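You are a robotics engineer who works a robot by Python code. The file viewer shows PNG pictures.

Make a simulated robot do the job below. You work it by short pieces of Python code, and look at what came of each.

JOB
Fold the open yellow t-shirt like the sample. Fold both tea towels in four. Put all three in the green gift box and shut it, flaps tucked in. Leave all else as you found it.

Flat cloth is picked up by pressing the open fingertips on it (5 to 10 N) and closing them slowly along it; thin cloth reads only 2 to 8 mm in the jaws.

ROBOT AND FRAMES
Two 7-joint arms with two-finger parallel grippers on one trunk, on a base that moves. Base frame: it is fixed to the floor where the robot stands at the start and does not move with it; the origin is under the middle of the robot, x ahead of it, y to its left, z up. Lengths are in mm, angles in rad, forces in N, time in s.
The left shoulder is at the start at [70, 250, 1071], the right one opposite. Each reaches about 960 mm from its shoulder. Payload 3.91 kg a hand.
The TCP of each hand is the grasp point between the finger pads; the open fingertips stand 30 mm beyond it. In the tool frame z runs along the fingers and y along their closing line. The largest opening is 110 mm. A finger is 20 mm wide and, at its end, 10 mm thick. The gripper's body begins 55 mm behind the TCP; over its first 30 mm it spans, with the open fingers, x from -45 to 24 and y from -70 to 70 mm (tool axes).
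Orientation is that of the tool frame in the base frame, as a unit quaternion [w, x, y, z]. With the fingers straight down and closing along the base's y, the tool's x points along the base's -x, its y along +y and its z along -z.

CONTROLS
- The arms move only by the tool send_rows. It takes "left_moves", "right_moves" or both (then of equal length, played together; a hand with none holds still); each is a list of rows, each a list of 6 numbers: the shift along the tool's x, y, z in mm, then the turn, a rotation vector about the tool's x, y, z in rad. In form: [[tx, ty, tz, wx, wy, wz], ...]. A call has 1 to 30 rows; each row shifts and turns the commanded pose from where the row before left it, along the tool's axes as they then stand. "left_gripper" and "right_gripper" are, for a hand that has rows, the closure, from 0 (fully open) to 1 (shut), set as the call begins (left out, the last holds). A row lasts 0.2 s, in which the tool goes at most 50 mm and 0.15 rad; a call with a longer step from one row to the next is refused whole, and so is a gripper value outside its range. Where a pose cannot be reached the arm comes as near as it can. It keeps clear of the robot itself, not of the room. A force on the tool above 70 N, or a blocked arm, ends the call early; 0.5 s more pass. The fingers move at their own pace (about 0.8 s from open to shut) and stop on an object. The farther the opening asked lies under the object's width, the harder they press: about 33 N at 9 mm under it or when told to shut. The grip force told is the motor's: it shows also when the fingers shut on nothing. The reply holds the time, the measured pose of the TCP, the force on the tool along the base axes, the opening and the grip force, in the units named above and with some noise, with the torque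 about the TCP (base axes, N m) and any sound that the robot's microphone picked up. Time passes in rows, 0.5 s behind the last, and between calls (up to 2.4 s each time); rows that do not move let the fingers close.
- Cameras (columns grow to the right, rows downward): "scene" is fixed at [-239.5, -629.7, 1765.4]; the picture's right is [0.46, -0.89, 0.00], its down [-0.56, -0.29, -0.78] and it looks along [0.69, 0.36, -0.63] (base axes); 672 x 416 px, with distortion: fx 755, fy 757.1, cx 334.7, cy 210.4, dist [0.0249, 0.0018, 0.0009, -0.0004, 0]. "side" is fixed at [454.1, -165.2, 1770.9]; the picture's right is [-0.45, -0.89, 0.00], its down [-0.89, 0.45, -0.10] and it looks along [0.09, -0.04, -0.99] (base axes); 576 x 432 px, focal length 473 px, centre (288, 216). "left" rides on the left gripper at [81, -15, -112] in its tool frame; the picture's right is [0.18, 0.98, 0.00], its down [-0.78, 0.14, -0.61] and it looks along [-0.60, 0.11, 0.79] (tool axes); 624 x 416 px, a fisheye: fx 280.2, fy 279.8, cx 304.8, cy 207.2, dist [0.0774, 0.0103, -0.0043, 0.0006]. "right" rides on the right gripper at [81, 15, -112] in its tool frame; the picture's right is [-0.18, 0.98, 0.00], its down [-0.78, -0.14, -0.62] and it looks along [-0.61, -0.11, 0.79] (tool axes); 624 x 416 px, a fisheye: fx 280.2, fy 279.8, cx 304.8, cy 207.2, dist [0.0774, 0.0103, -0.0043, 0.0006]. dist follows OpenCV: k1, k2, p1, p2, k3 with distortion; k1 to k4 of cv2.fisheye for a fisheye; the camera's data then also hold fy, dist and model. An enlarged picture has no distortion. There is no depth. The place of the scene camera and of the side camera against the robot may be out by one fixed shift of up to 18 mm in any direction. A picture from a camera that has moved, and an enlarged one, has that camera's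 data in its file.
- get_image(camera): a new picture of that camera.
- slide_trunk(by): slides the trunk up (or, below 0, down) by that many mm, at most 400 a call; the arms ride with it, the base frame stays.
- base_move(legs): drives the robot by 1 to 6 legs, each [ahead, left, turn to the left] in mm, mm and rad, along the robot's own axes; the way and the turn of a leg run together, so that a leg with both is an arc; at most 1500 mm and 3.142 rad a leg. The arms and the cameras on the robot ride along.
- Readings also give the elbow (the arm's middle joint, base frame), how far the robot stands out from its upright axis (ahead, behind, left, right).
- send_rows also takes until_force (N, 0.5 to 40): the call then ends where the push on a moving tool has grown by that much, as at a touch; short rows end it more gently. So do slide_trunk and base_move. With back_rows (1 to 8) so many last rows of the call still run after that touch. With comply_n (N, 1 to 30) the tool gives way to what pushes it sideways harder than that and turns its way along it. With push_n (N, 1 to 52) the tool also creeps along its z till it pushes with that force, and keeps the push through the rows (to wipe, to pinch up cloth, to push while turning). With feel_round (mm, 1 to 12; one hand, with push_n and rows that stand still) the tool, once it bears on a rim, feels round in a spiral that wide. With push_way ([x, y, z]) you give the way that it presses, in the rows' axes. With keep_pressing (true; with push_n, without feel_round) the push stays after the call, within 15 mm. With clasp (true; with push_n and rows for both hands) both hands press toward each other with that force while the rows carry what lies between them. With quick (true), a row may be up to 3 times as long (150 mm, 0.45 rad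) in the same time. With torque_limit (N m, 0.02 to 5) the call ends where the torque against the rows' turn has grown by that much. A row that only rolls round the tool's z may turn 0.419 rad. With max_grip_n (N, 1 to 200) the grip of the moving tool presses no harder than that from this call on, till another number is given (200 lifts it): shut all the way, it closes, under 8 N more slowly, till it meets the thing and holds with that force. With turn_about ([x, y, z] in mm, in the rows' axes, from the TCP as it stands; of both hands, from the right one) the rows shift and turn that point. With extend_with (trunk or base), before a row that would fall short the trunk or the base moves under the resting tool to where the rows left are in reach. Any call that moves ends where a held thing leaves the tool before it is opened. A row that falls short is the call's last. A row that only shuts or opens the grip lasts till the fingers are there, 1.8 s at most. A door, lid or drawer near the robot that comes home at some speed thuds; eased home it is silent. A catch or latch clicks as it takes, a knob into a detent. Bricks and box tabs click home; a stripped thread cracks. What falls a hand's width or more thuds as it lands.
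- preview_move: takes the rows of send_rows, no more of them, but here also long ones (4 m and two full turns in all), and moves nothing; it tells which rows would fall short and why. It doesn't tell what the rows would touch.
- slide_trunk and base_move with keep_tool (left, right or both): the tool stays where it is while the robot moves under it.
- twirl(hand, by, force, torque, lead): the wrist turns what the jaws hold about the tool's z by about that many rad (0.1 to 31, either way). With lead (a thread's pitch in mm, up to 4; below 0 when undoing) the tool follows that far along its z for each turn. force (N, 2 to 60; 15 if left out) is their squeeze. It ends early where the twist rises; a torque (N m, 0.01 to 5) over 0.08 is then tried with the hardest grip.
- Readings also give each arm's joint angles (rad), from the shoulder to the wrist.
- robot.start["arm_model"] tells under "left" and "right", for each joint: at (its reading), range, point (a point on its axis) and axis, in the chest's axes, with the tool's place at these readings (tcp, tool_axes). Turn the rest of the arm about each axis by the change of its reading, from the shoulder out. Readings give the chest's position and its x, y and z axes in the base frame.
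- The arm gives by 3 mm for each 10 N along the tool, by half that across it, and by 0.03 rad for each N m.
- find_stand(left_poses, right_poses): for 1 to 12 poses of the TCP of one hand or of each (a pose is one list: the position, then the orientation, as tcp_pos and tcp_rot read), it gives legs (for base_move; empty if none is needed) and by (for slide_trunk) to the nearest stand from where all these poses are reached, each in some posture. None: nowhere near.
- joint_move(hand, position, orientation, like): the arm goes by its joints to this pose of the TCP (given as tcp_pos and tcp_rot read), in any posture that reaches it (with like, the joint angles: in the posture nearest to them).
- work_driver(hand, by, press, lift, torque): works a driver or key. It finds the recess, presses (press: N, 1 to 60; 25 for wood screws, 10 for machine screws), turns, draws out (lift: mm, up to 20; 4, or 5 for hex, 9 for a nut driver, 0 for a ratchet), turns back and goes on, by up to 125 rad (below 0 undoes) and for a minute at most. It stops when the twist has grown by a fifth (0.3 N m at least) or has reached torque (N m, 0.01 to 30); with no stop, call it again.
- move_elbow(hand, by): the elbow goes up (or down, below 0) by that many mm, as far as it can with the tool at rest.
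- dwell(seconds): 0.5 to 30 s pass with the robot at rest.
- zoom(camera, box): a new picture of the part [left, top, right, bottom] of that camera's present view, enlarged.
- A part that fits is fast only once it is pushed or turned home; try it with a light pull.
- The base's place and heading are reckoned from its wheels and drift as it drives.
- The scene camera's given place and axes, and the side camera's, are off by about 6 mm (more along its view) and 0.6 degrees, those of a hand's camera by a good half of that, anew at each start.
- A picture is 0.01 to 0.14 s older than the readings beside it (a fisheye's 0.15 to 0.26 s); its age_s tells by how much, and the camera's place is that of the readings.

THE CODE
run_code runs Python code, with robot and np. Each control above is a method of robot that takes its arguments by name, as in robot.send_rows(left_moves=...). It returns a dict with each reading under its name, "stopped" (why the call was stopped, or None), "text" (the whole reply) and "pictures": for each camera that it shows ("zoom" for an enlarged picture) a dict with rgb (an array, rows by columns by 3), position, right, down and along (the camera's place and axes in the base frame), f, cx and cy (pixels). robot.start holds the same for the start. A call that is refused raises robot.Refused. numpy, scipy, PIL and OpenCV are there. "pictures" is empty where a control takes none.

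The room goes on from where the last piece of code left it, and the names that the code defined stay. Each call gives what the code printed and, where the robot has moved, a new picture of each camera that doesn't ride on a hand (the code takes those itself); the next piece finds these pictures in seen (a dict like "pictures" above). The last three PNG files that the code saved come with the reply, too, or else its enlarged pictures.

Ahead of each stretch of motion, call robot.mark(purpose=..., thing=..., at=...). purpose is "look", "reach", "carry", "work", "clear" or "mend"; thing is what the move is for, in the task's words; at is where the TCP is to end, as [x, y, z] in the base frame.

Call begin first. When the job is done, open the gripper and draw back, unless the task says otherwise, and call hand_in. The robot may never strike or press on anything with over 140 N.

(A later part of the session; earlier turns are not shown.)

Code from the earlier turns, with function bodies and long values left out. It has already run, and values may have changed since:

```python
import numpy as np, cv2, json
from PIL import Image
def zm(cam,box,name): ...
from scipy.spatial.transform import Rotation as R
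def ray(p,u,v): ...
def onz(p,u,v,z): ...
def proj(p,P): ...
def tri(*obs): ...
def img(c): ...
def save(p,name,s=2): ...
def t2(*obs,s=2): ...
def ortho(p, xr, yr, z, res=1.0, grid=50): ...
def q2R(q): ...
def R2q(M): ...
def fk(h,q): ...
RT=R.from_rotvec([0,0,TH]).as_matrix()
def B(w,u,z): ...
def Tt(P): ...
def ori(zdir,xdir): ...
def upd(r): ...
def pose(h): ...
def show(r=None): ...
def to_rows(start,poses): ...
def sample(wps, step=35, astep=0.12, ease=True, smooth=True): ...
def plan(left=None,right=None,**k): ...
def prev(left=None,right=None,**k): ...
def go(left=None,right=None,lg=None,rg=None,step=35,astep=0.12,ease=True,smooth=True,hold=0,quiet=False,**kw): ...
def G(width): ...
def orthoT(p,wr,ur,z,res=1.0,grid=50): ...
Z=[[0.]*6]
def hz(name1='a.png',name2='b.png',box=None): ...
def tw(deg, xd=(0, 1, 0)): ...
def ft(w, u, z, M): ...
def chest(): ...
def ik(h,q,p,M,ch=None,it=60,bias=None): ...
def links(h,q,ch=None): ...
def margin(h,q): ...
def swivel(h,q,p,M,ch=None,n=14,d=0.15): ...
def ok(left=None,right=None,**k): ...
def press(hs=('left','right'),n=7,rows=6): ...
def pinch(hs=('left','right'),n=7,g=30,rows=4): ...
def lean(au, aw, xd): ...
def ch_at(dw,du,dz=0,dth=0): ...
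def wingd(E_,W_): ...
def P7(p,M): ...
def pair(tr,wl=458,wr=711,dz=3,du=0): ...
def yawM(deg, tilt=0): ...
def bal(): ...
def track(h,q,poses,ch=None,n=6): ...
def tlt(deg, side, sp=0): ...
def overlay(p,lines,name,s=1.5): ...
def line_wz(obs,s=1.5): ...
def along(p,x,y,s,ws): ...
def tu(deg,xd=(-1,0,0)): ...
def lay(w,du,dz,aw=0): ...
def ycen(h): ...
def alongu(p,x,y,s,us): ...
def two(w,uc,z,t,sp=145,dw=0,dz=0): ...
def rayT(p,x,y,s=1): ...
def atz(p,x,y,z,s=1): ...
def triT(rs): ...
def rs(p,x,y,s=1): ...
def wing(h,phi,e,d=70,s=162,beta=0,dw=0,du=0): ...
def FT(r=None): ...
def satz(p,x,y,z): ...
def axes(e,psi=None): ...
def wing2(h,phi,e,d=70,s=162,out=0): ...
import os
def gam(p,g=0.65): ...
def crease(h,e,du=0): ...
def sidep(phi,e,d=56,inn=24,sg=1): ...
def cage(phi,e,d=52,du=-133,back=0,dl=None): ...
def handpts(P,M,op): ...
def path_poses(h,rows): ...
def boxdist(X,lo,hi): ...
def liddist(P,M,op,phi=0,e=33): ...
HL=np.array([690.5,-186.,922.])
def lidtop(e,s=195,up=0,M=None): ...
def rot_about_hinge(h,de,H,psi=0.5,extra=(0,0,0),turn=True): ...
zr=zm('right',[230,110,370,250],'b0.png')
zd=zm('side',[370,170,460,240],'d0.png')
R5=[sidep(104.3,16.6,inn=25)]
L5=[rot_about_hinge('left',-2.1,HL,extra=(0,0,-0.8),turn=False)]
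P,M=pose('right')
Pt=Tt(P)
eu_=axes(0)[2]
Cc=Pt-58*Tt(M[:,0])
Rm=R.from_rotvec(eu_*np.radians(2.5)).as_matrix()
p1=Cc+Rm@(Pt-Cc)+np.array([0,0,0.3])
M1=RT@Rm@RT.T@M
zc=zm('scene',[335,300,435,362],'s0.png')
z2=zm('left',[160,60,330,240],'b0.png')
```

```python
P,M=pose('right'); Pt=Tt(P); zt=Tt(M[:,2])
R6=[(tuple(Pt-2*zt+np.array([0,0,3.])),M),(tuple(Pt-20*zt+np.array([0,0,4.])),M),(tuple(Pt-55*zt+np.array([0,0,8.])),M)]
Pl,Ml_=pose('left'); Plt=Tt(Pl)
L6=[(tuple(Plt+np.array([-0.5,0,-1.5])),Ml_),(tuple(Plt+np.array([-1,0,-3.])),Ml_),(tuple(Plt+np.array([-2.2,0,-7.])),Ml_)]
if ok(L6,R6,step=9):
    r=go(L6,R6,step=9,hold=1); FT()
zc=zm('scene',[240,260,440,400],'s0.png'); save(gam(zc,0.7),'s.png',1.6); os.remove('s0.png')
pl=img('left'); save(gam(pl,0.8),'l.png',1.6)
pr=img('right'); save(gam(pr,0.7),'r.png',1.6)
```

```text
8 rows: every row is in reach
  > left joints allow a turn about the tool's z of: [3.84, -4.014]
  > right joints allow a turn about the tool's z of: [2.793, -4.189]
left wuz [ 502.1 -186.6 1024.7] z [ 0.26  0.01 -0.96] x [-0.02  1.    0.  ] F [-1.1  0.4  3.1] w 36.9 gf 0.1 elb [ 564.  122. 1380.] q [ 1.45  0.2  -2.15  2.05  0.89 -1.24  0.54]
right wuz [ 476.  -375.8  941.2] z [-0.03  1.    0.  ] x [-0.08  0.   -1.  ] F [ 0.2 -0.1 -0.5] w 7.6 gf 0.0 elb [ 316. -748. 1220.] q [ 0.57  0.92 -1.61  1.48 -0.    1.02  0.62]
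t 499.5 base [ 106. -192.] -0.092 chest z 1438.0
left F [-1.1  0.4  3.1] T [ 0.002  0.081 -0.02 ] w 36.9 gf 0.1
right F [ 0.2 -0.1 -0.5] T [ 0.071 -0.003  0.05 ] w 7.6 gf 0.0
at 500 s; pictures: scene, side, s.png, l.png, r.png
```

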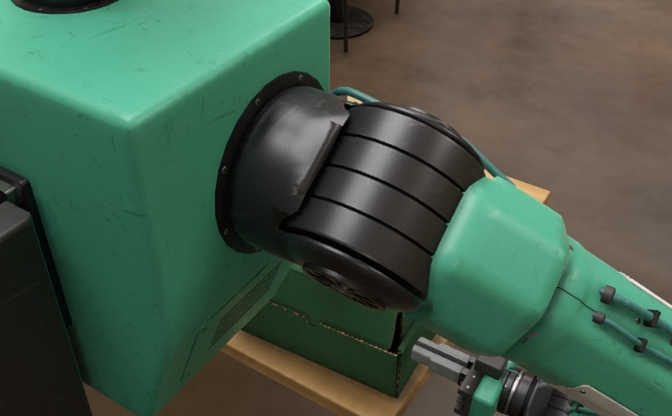

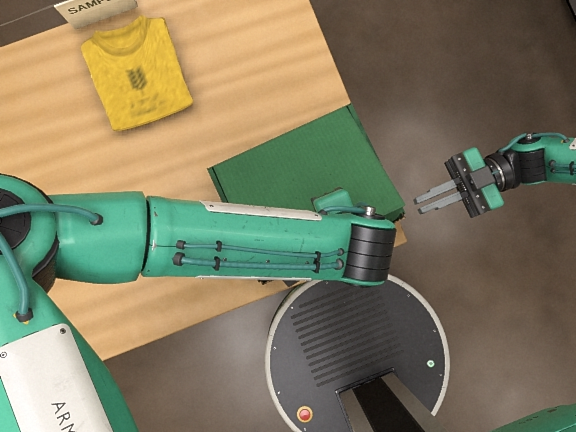

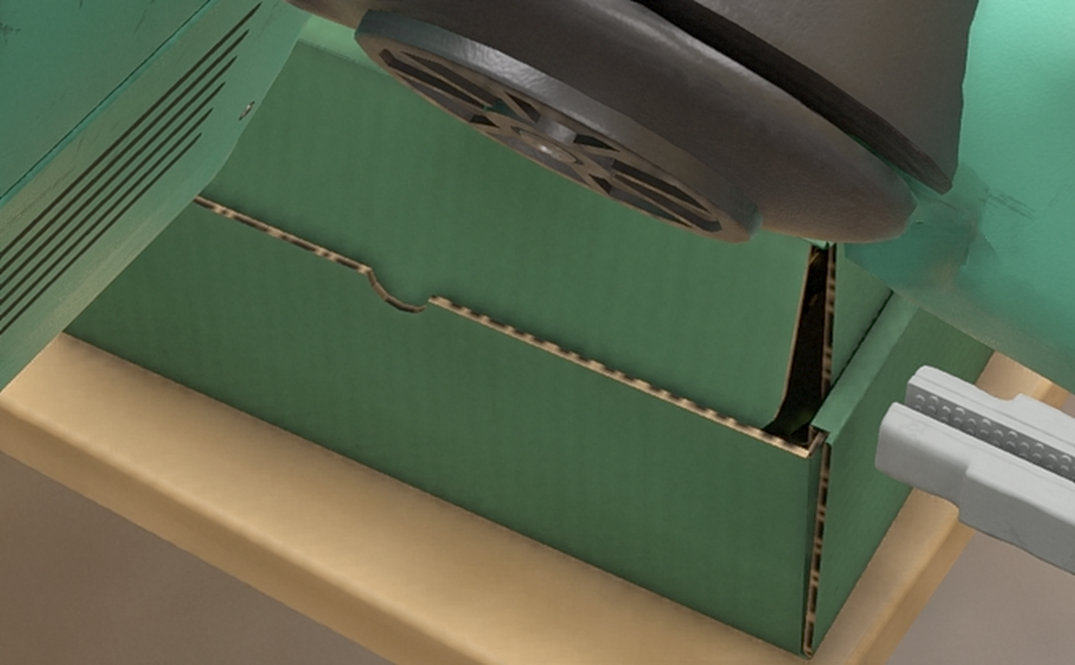

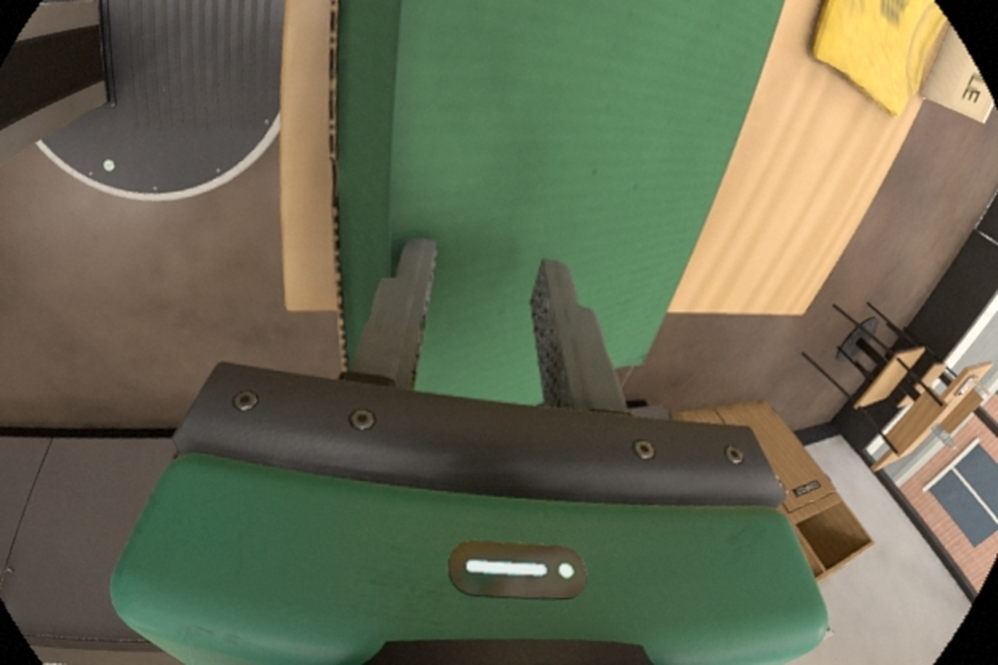

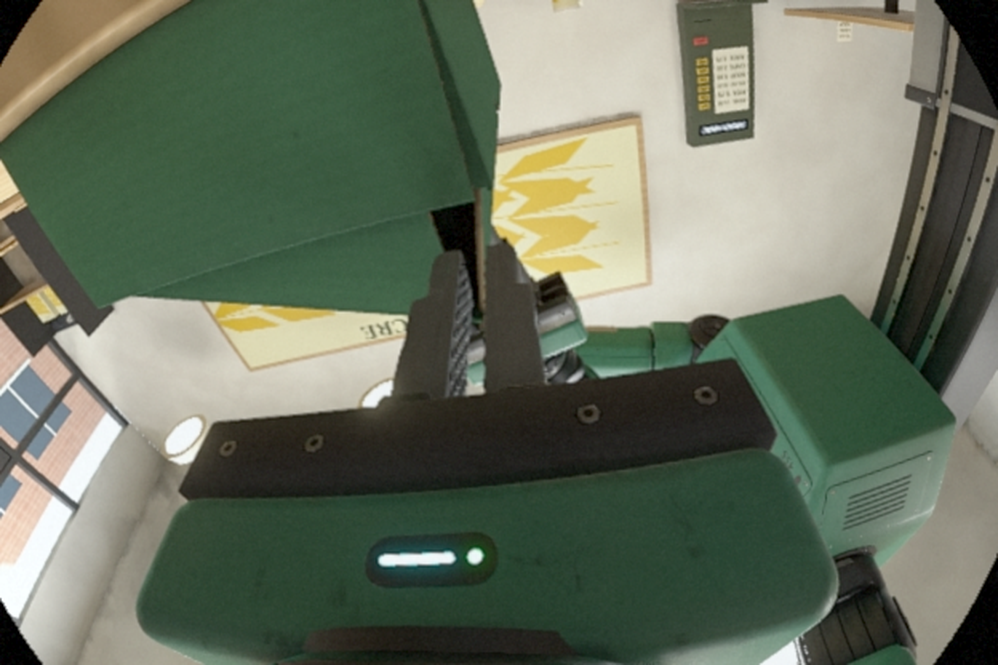

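```python
Pl,Ml_=pose('left'); Plt=Tt(Pl)
con=Plt+30*Tt(Ml_[:,2])-23.5*Tt(Ml_[:,1]); H=np.array([686.,con[1],922.]); rad=np.hypot(*(con-H)[[0,2]]); a0=np.degrees(np.arctan2(con[2]-922,686-con[0])); print(con,rad,a0)
def arcpt(a):
    c=H+rad*np.array([-np.cos(np.radians(a)),0,np.sin(np.radians(a))]); return (tuple(Plt+(c-con)+np.array([(a0-a)*0.1,0,0])),Ml_)
L7=[arcpt(a) for a in (14,9,4,1.2)]
P,M=pose('right'); Pt=Tt(P)
R7=[(tuple(Pt+np.array([-10,-70,60])*t),M) for t in (0.28,0.56,0.84,1)]
robot.mark(purpose="work",thing="green gift box, press the lid shut",at=list(map(float,B(*arcpt(0)[0]))))
if ok(L7,R7,step=8):
    r=go(L7,R7,rg=G(60),step=8,hold=2,until_force=12); FT()
zc=zm('scene',[240,260,440,400],'s0.png'); save(gam(zc,0.7),'s.png',1.6); os.remove('s0.png')
pl=img('left'); save(gam(pl,0.8),'l.png',1.6)
pr=img('right'); save(gam(pr,0.7),'r.png',1.6)
```

```text
[ 487.37049853 -186.81258084  989.56684991] 209.80695426773136 18.786518758535202
13 rows: every row is in reach
  > left_mean force: [-1.01, 0.07, 1.75]
  > right_mean force: [0.36, -0.29, -0.37]
  > left joints allow a turn about the tool's z of: [3.84, -4.014]
  > right joints allow a turn about the tool's z of: [2.618, -4.538]
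left wuz [ 493.2 -186.8  961.6] z [ 0.26  0.01 -0.96] x [-0.02  1.    0.  ] F [-0.9  0.2  2. ] w 37.0 gf 0.1 elb [ 556.  111. 1335.] q [ 1.34  0.17 -2.22  1.96  0.78 -1.19  0.56]
right wuz [ 466.3 -446.2 1000.1] z [-0.03  1.    0.01] x [-0.08  0.01 -1.  ] F [ 0.4 -0.1 -0.2] w 60.1 gf 0.2 elb [ 286. -794. 1280.] q [ 0.6   1.12 -1.59  1.62 -0.02  1.1   0.67]
t 503.9 base [ 106. -192.] -0.092 chest z 1438.3
left F [-0.9  0.2  2. ] T [-0.017  0.069  0.   ] w 37.0 gf 0.1
right F [ 0.4 -0.1 -0.2] T [ 0.031 -0.007  0.06 ] w 60.1 gf 0.2
at 504 s; pictures: scene, side, s.png, l.png, r.png
```

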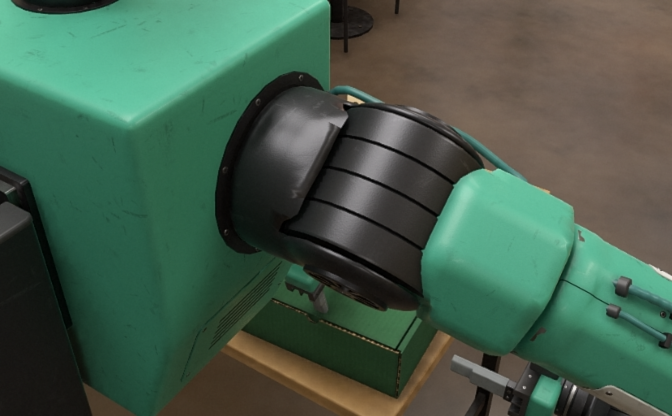

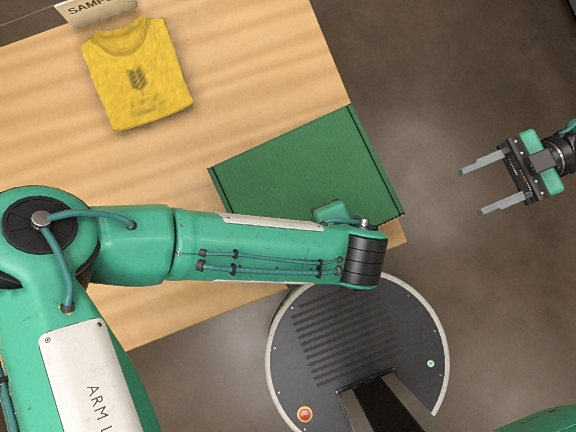

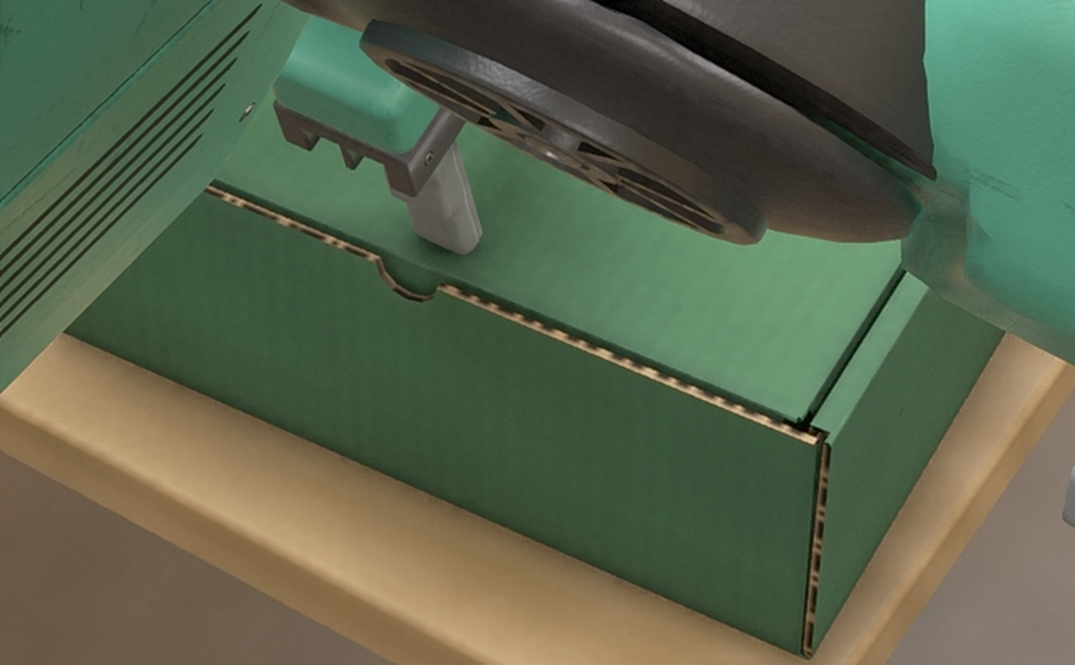

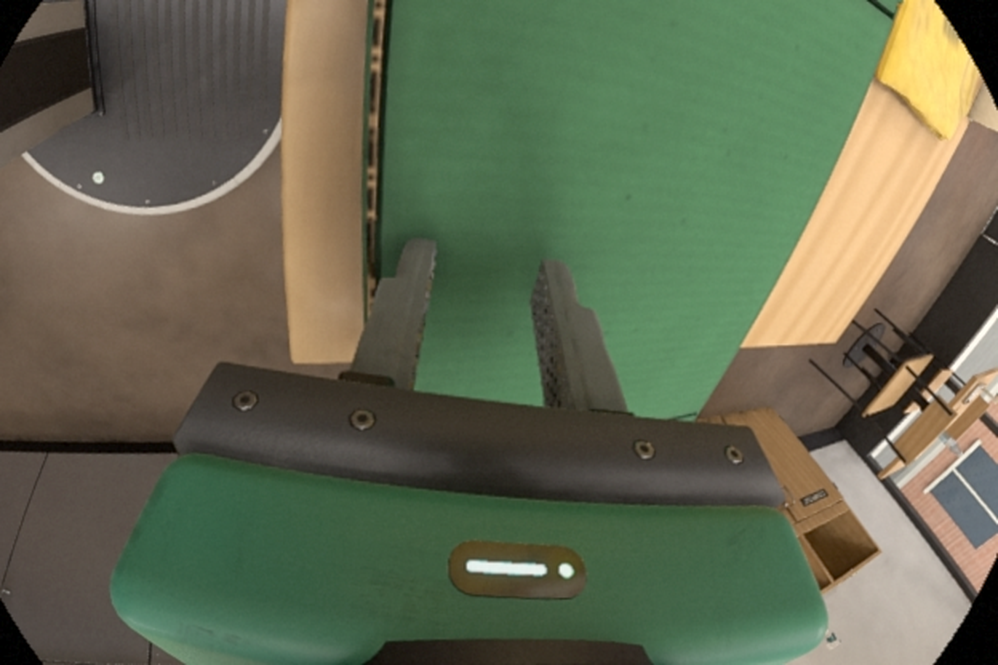

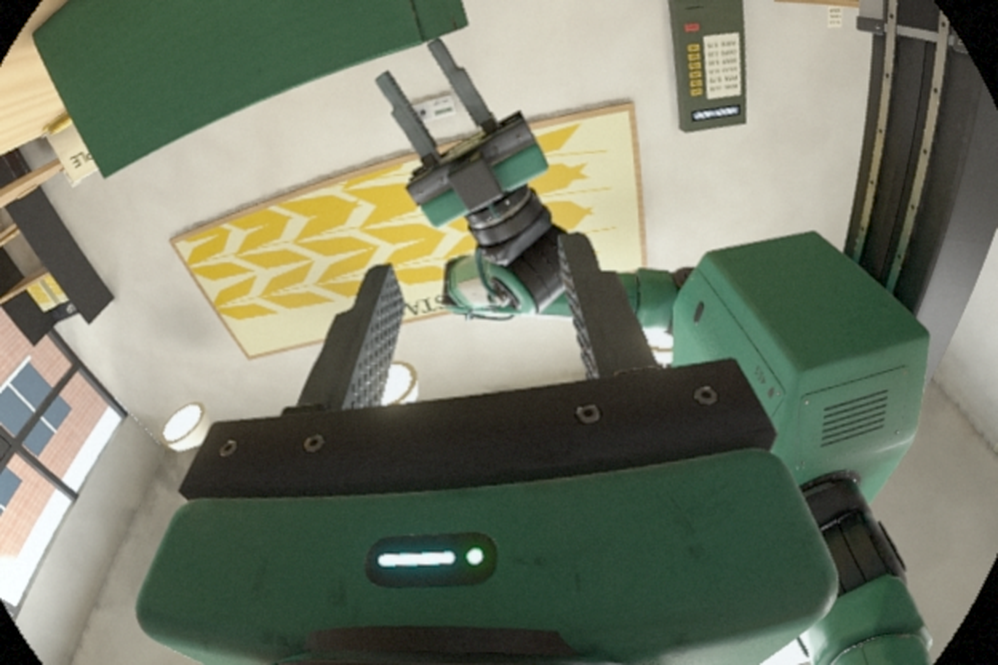

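```python
Pl,Ml_=pose('left'); Plt=Tt(Pl)
r=go([(tuple(Plt+np.array([0.5,0,-5.])),Ml_)],None,step=1.7,ease=False,hold=2,until_force=6); FT()
zc=zm('scene',[240,260,440,400],'s0.png'); save(gam(zc,0.7),'s.png',1.6); os.remove('s0.png')
```

```text
> left_mean force: [-0.94, 0.34, 1.65]
  > right_mean force: [0.39, -0.28, -0.38]
  > left joints allow a turn about the tool's z of: [3.84, -4.014]
left wuz [ 493.4 -186.8  957. ] z [ 0.26  0.01 -0.96] x [-0.02  1.    0.  ] F [-1.   0.3  1.6] w 37.0 gf 0.1 elb [ 555.  110. 1332.] q [ 1.33  0.17 -2.22  1.94  0.77 -1.19  0.56]
right wuz [ 466.3 -446.1 1000. ] z [-0.03  1.    0.01] x [-0.08  0.01 -1.  ] F [ 0.4 -0.4 -0.5] w 60.1 gf 0.0 elb [ 286. -794. 1280.] q [ 0.6   1.12 -1.59  1.61 -0.02  1.1   0.67]
t 505.1 base [ 106. -192.] -0.092 chest z 1438.3
left F [-1.   0.3  1.6] T [ 0.023  0.073 -0.01 ] w 37.0 gf 0.1
right F [ 0.4 -0.4 -0.5] T [ 0.071 -0.003  0.07 ] w 60.1 gf 0.0
at 505 s; pictures: scene, side, s.png
```

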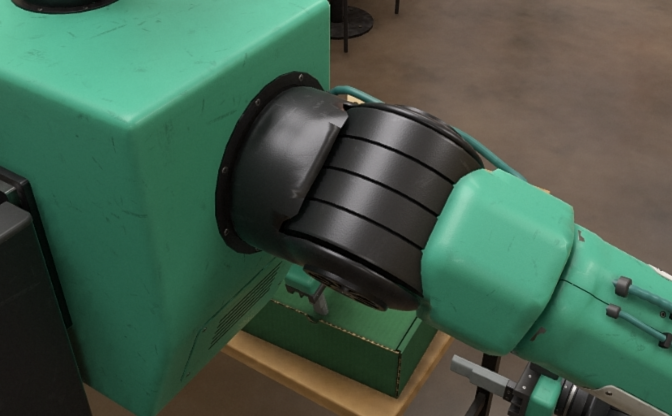

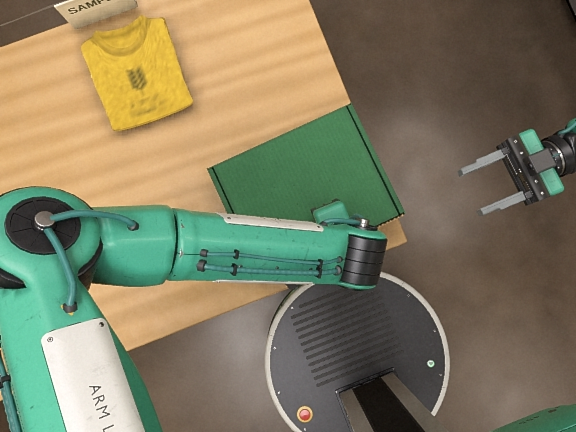

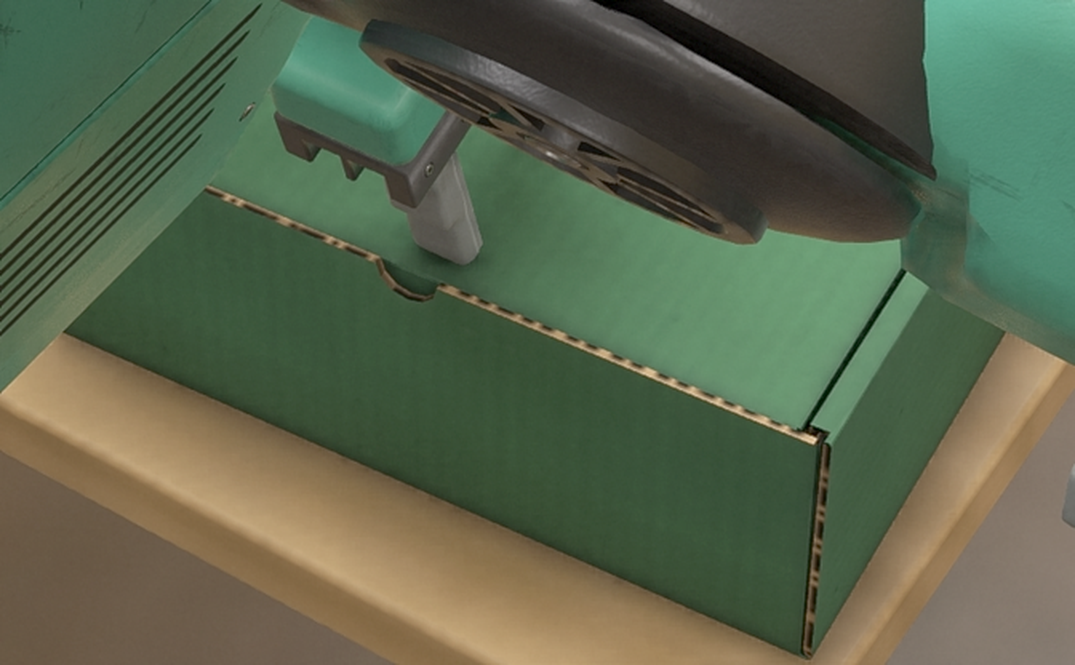

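```python
Pl,Ml_=pose('left'); Plt=Tt(Pl)
robot.mark(purpose="clear",thing="green gift box",at=list(map(float,B(480,-60,1060))))
r=go([(tuple(Plt+np.array([-2,0,12.])),Ml_),(tuple(Plt+np.array([-5,8,45.])),Ml_)],None,step=9,hold=2); FT()
zc=zm('scene',[240,260,440,400],'s0.png'); save(gam(zc,0.7),'s.png',1.6); os.remove('s0.png')
pr=img('right'); save(gam(pr,0.7),'r.png',1.6)
```

```text
> left_mean force: [0.2, 0.03, -0.21]
  > right_mean force: [0.36, -0.23, -0.4]
  > left joints allow a turn about the tool's z of: [4.014, -4.014]
left wuz [ 489.2 -179.  1000.8] z [ 0.27  0.01 -0.96] x [-0.02  1.    0.  ] F [ 0.2  0.  -0.2] w 36.9 gf 0.0 elb [ 560.  124. 1359.] q [ 1.4   0.2  -2.18  2.05  0.82 -1.24  0.57]
right wuz [ 466.4 -446.1  999.9] z [-0.03  1.    0.01] x [-0.08  0.01 -1.  ] F [ 0.6 -0.3 -0.3] w 60.1 gf 0.1 elb [ 286. -794. 1280.] q [ 0.6   1.12 -1.59  1.62 -0.02  1.1   0.67]
t 507.2 base [ 106. -192.] -0.092 chest z 1438.3
left F [ 0.2  0.  -0.2] T [-0.001  0.01  -0.01 ] w 36.9 gf 0.0
right F [ 0.6 -0.3 -0.3] T [ 0.041 -0.006  0.1  ] w 60.1 gf 0.1
at 507 s; pictures: scene, side, s.png, r.png
```

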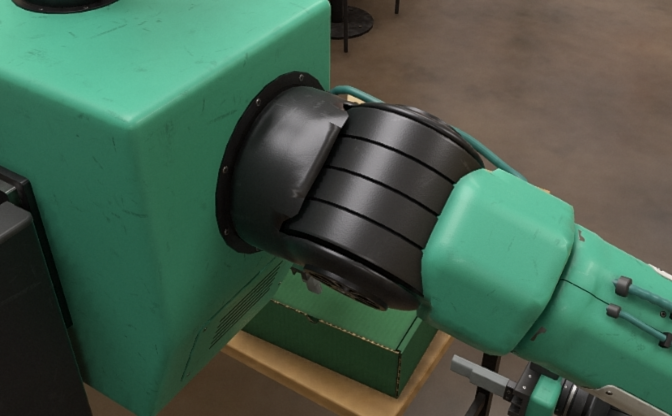

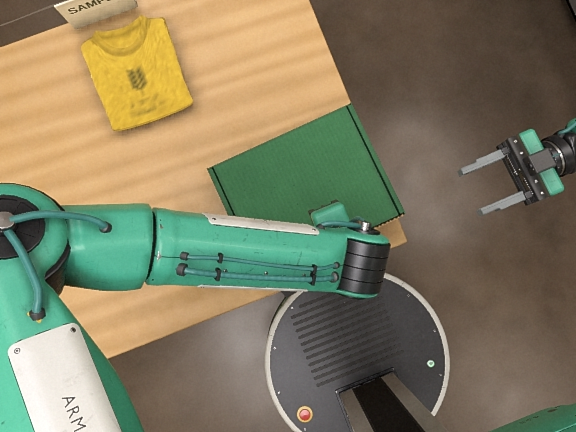

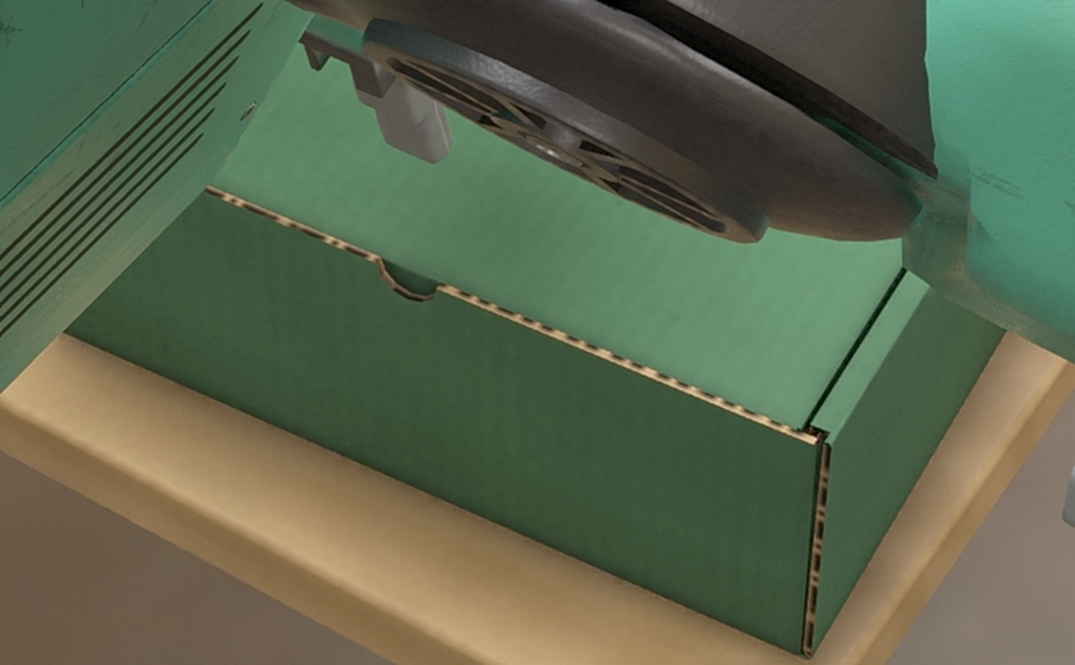

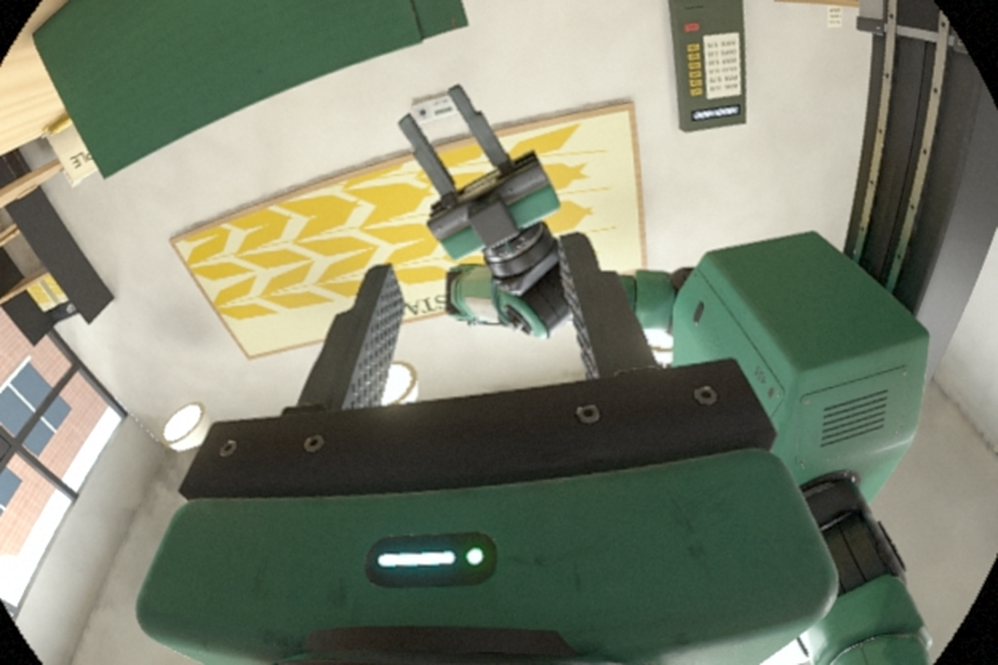

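```python
Pl,Ml_=pose('left'); P,M=pose('right'); Pt=Tt(P)
L=[((490,-80,1045),Ml_),((490,150,1065),Ml_)]
Rr=[(tuple(Pt+np.array([-8,-12,15])),M),(tuple(Pt+np.array([-25,-40,50])),M)]
robot.mark(purpose="clear",thing="green gift box",at=list(map(float,B(490,150,1065))))
if ok(L,Rr,step=35):
    r=go(L,Rr,lg=0.0,rg=0.0,step=35)
    r=upd(robot.dwell(seconds=5))
zc=zm('scene',[220,240,460,410],'s0.png'); save(gam(zc,0.7),'s.png',1.6); os.remove('s0.png')
pS=zm('side',[180,70,440,300],'d0.png'); save(pS,'d.png',1.8); os.remove('d0.png')
pl=img('left'); save(gam(pl,0.8),'l.png',1.6)
```

```text
11 rows: every row is in reach
  > left joints allow a turn about the tool's z of: [2.793, -3.316]
  > right joints allow a turn about the tool's z of: [2.443, -3.84]
left wuz [ 490.   151.4 1064. ] z [ 0.27  0.01 -0.96] x [-0.02  1.   -0.  ] F [-0.1 -0.3  0.1] w 110.0 gf 0.1 elb [ 283.  441. 1419.] q [ 1.49  1.33 -2.17  2.34  0.75 -1.03 -0.27]
right wuz [ 442.2 -485.8 1050.6] z [-0.03  1.    0.01] x [-0.08  0.01 -1.  ] F [-0.2 -0.2 -0.4] w 110.0 gf 0.1 elb [ 253. -821. 1332.] q [ 0.62  1.29 -1.58  1.74 -0.02  1.14  0.69]
t 509.9 base [ 106. -192.] -0.092 chest z 1438.9
at 515 s; pictures: scene, side, s.png, d.png, l.png
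```

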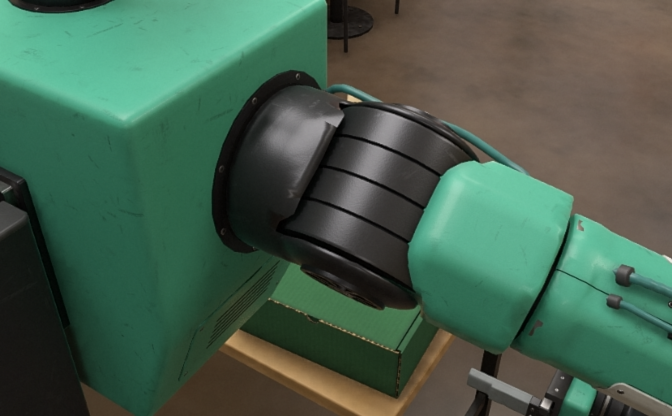

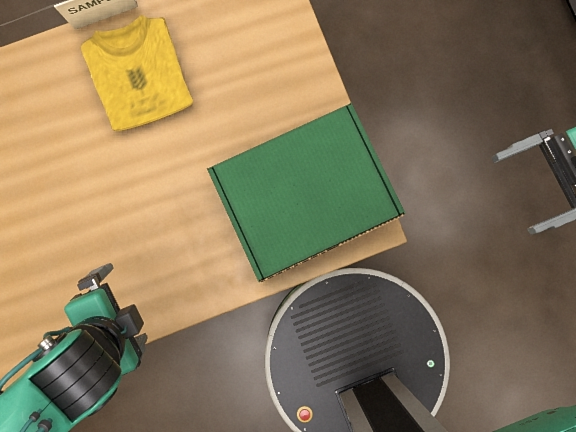

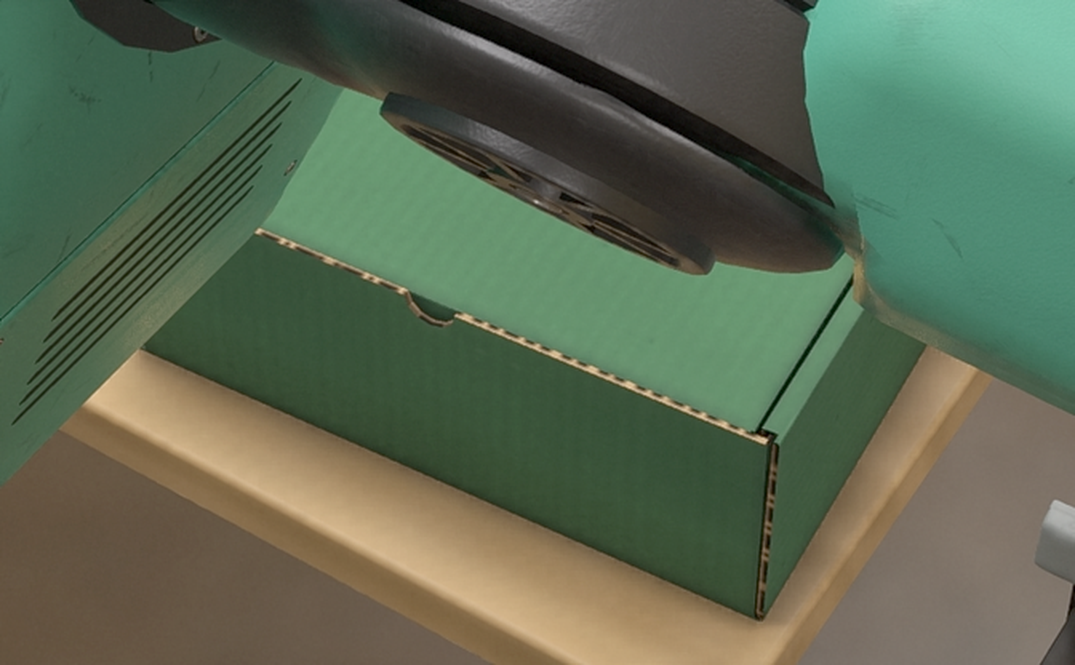

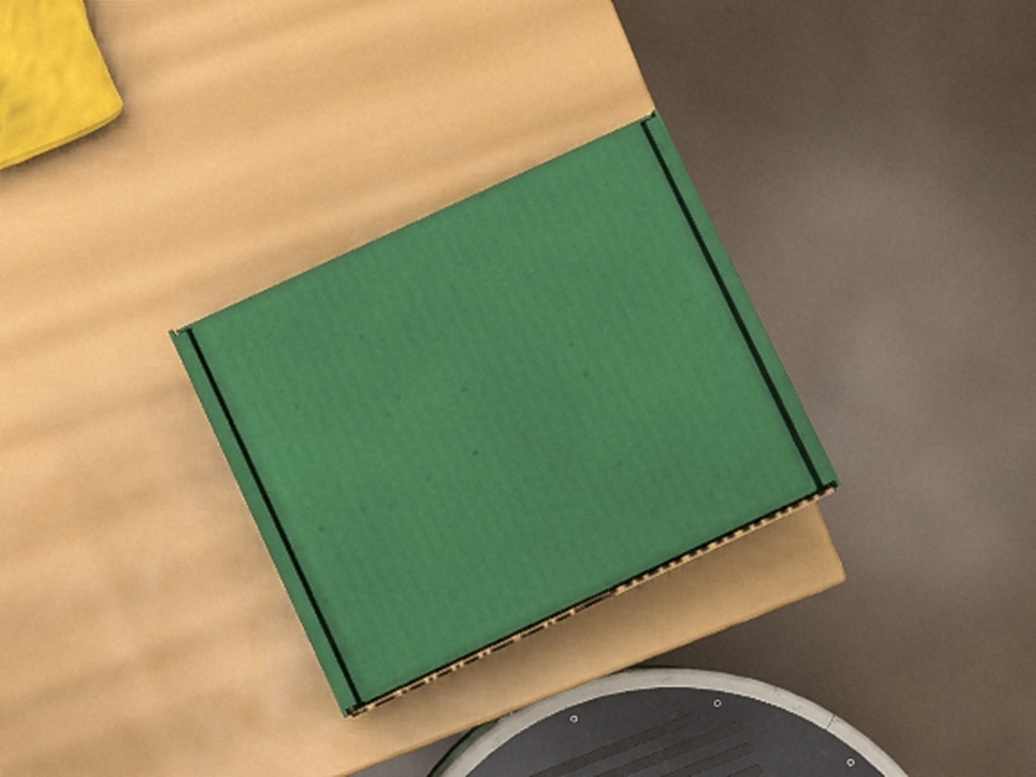

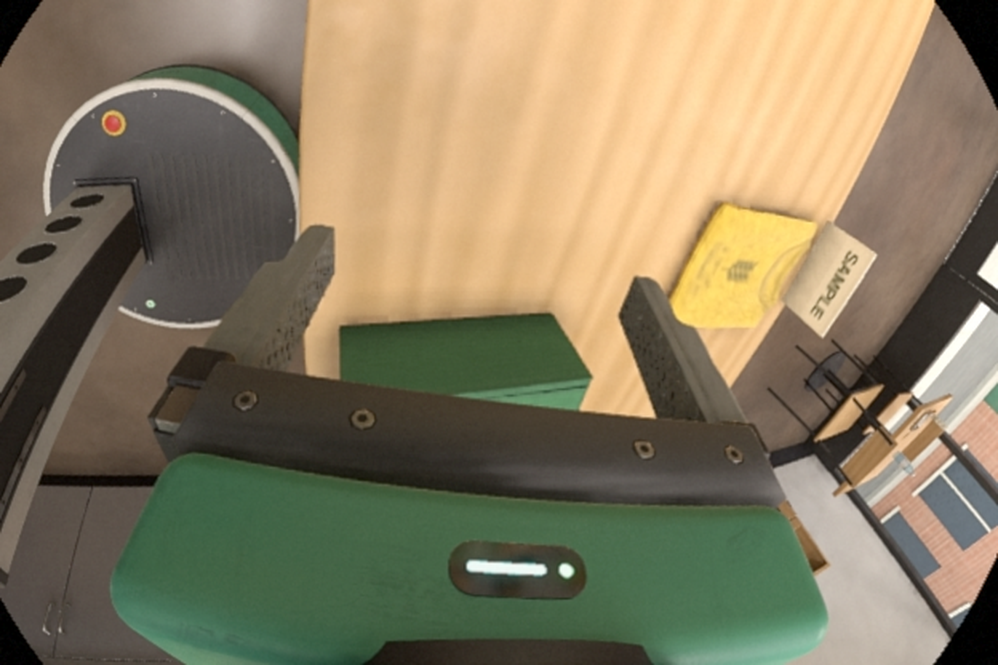

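```python
C=np.array([satz(pS,x/1.8,y/1.8,922) for x,y in ((169,331),(657,113),(838,485),(345,716))]); print(C)
print('centre',C.mean(0).round(1),'was about (576,-181)','yaw deg',np.degrees(np.arctan2(C[1,0]-C[0,0],C[0,1]-C[1,1])).round(1))
a=robot.start['pictures']['side']['rgb']; b=img('side')['rgb']
Image.fromarray(np.hstack([a,b])).save('w.png')
```

```text
[[ 678.6  -28.   922. ]
 [ 694.8 -318.4  922. ]
 [ 470.3 -331.3  922. ]
 [ 452.2  -42.6  922. ]]
centre [ 574.  -180.1  922. ] was about (576,-181) yaw deg 3.2
at 515 s; pictures: w.png
```

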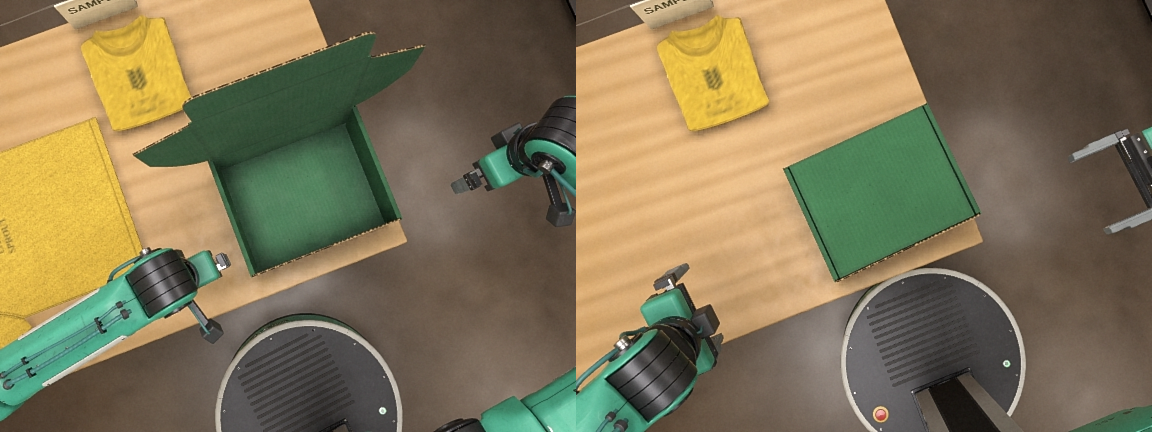

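Request:
hand_in()

```text
Handed in.
```

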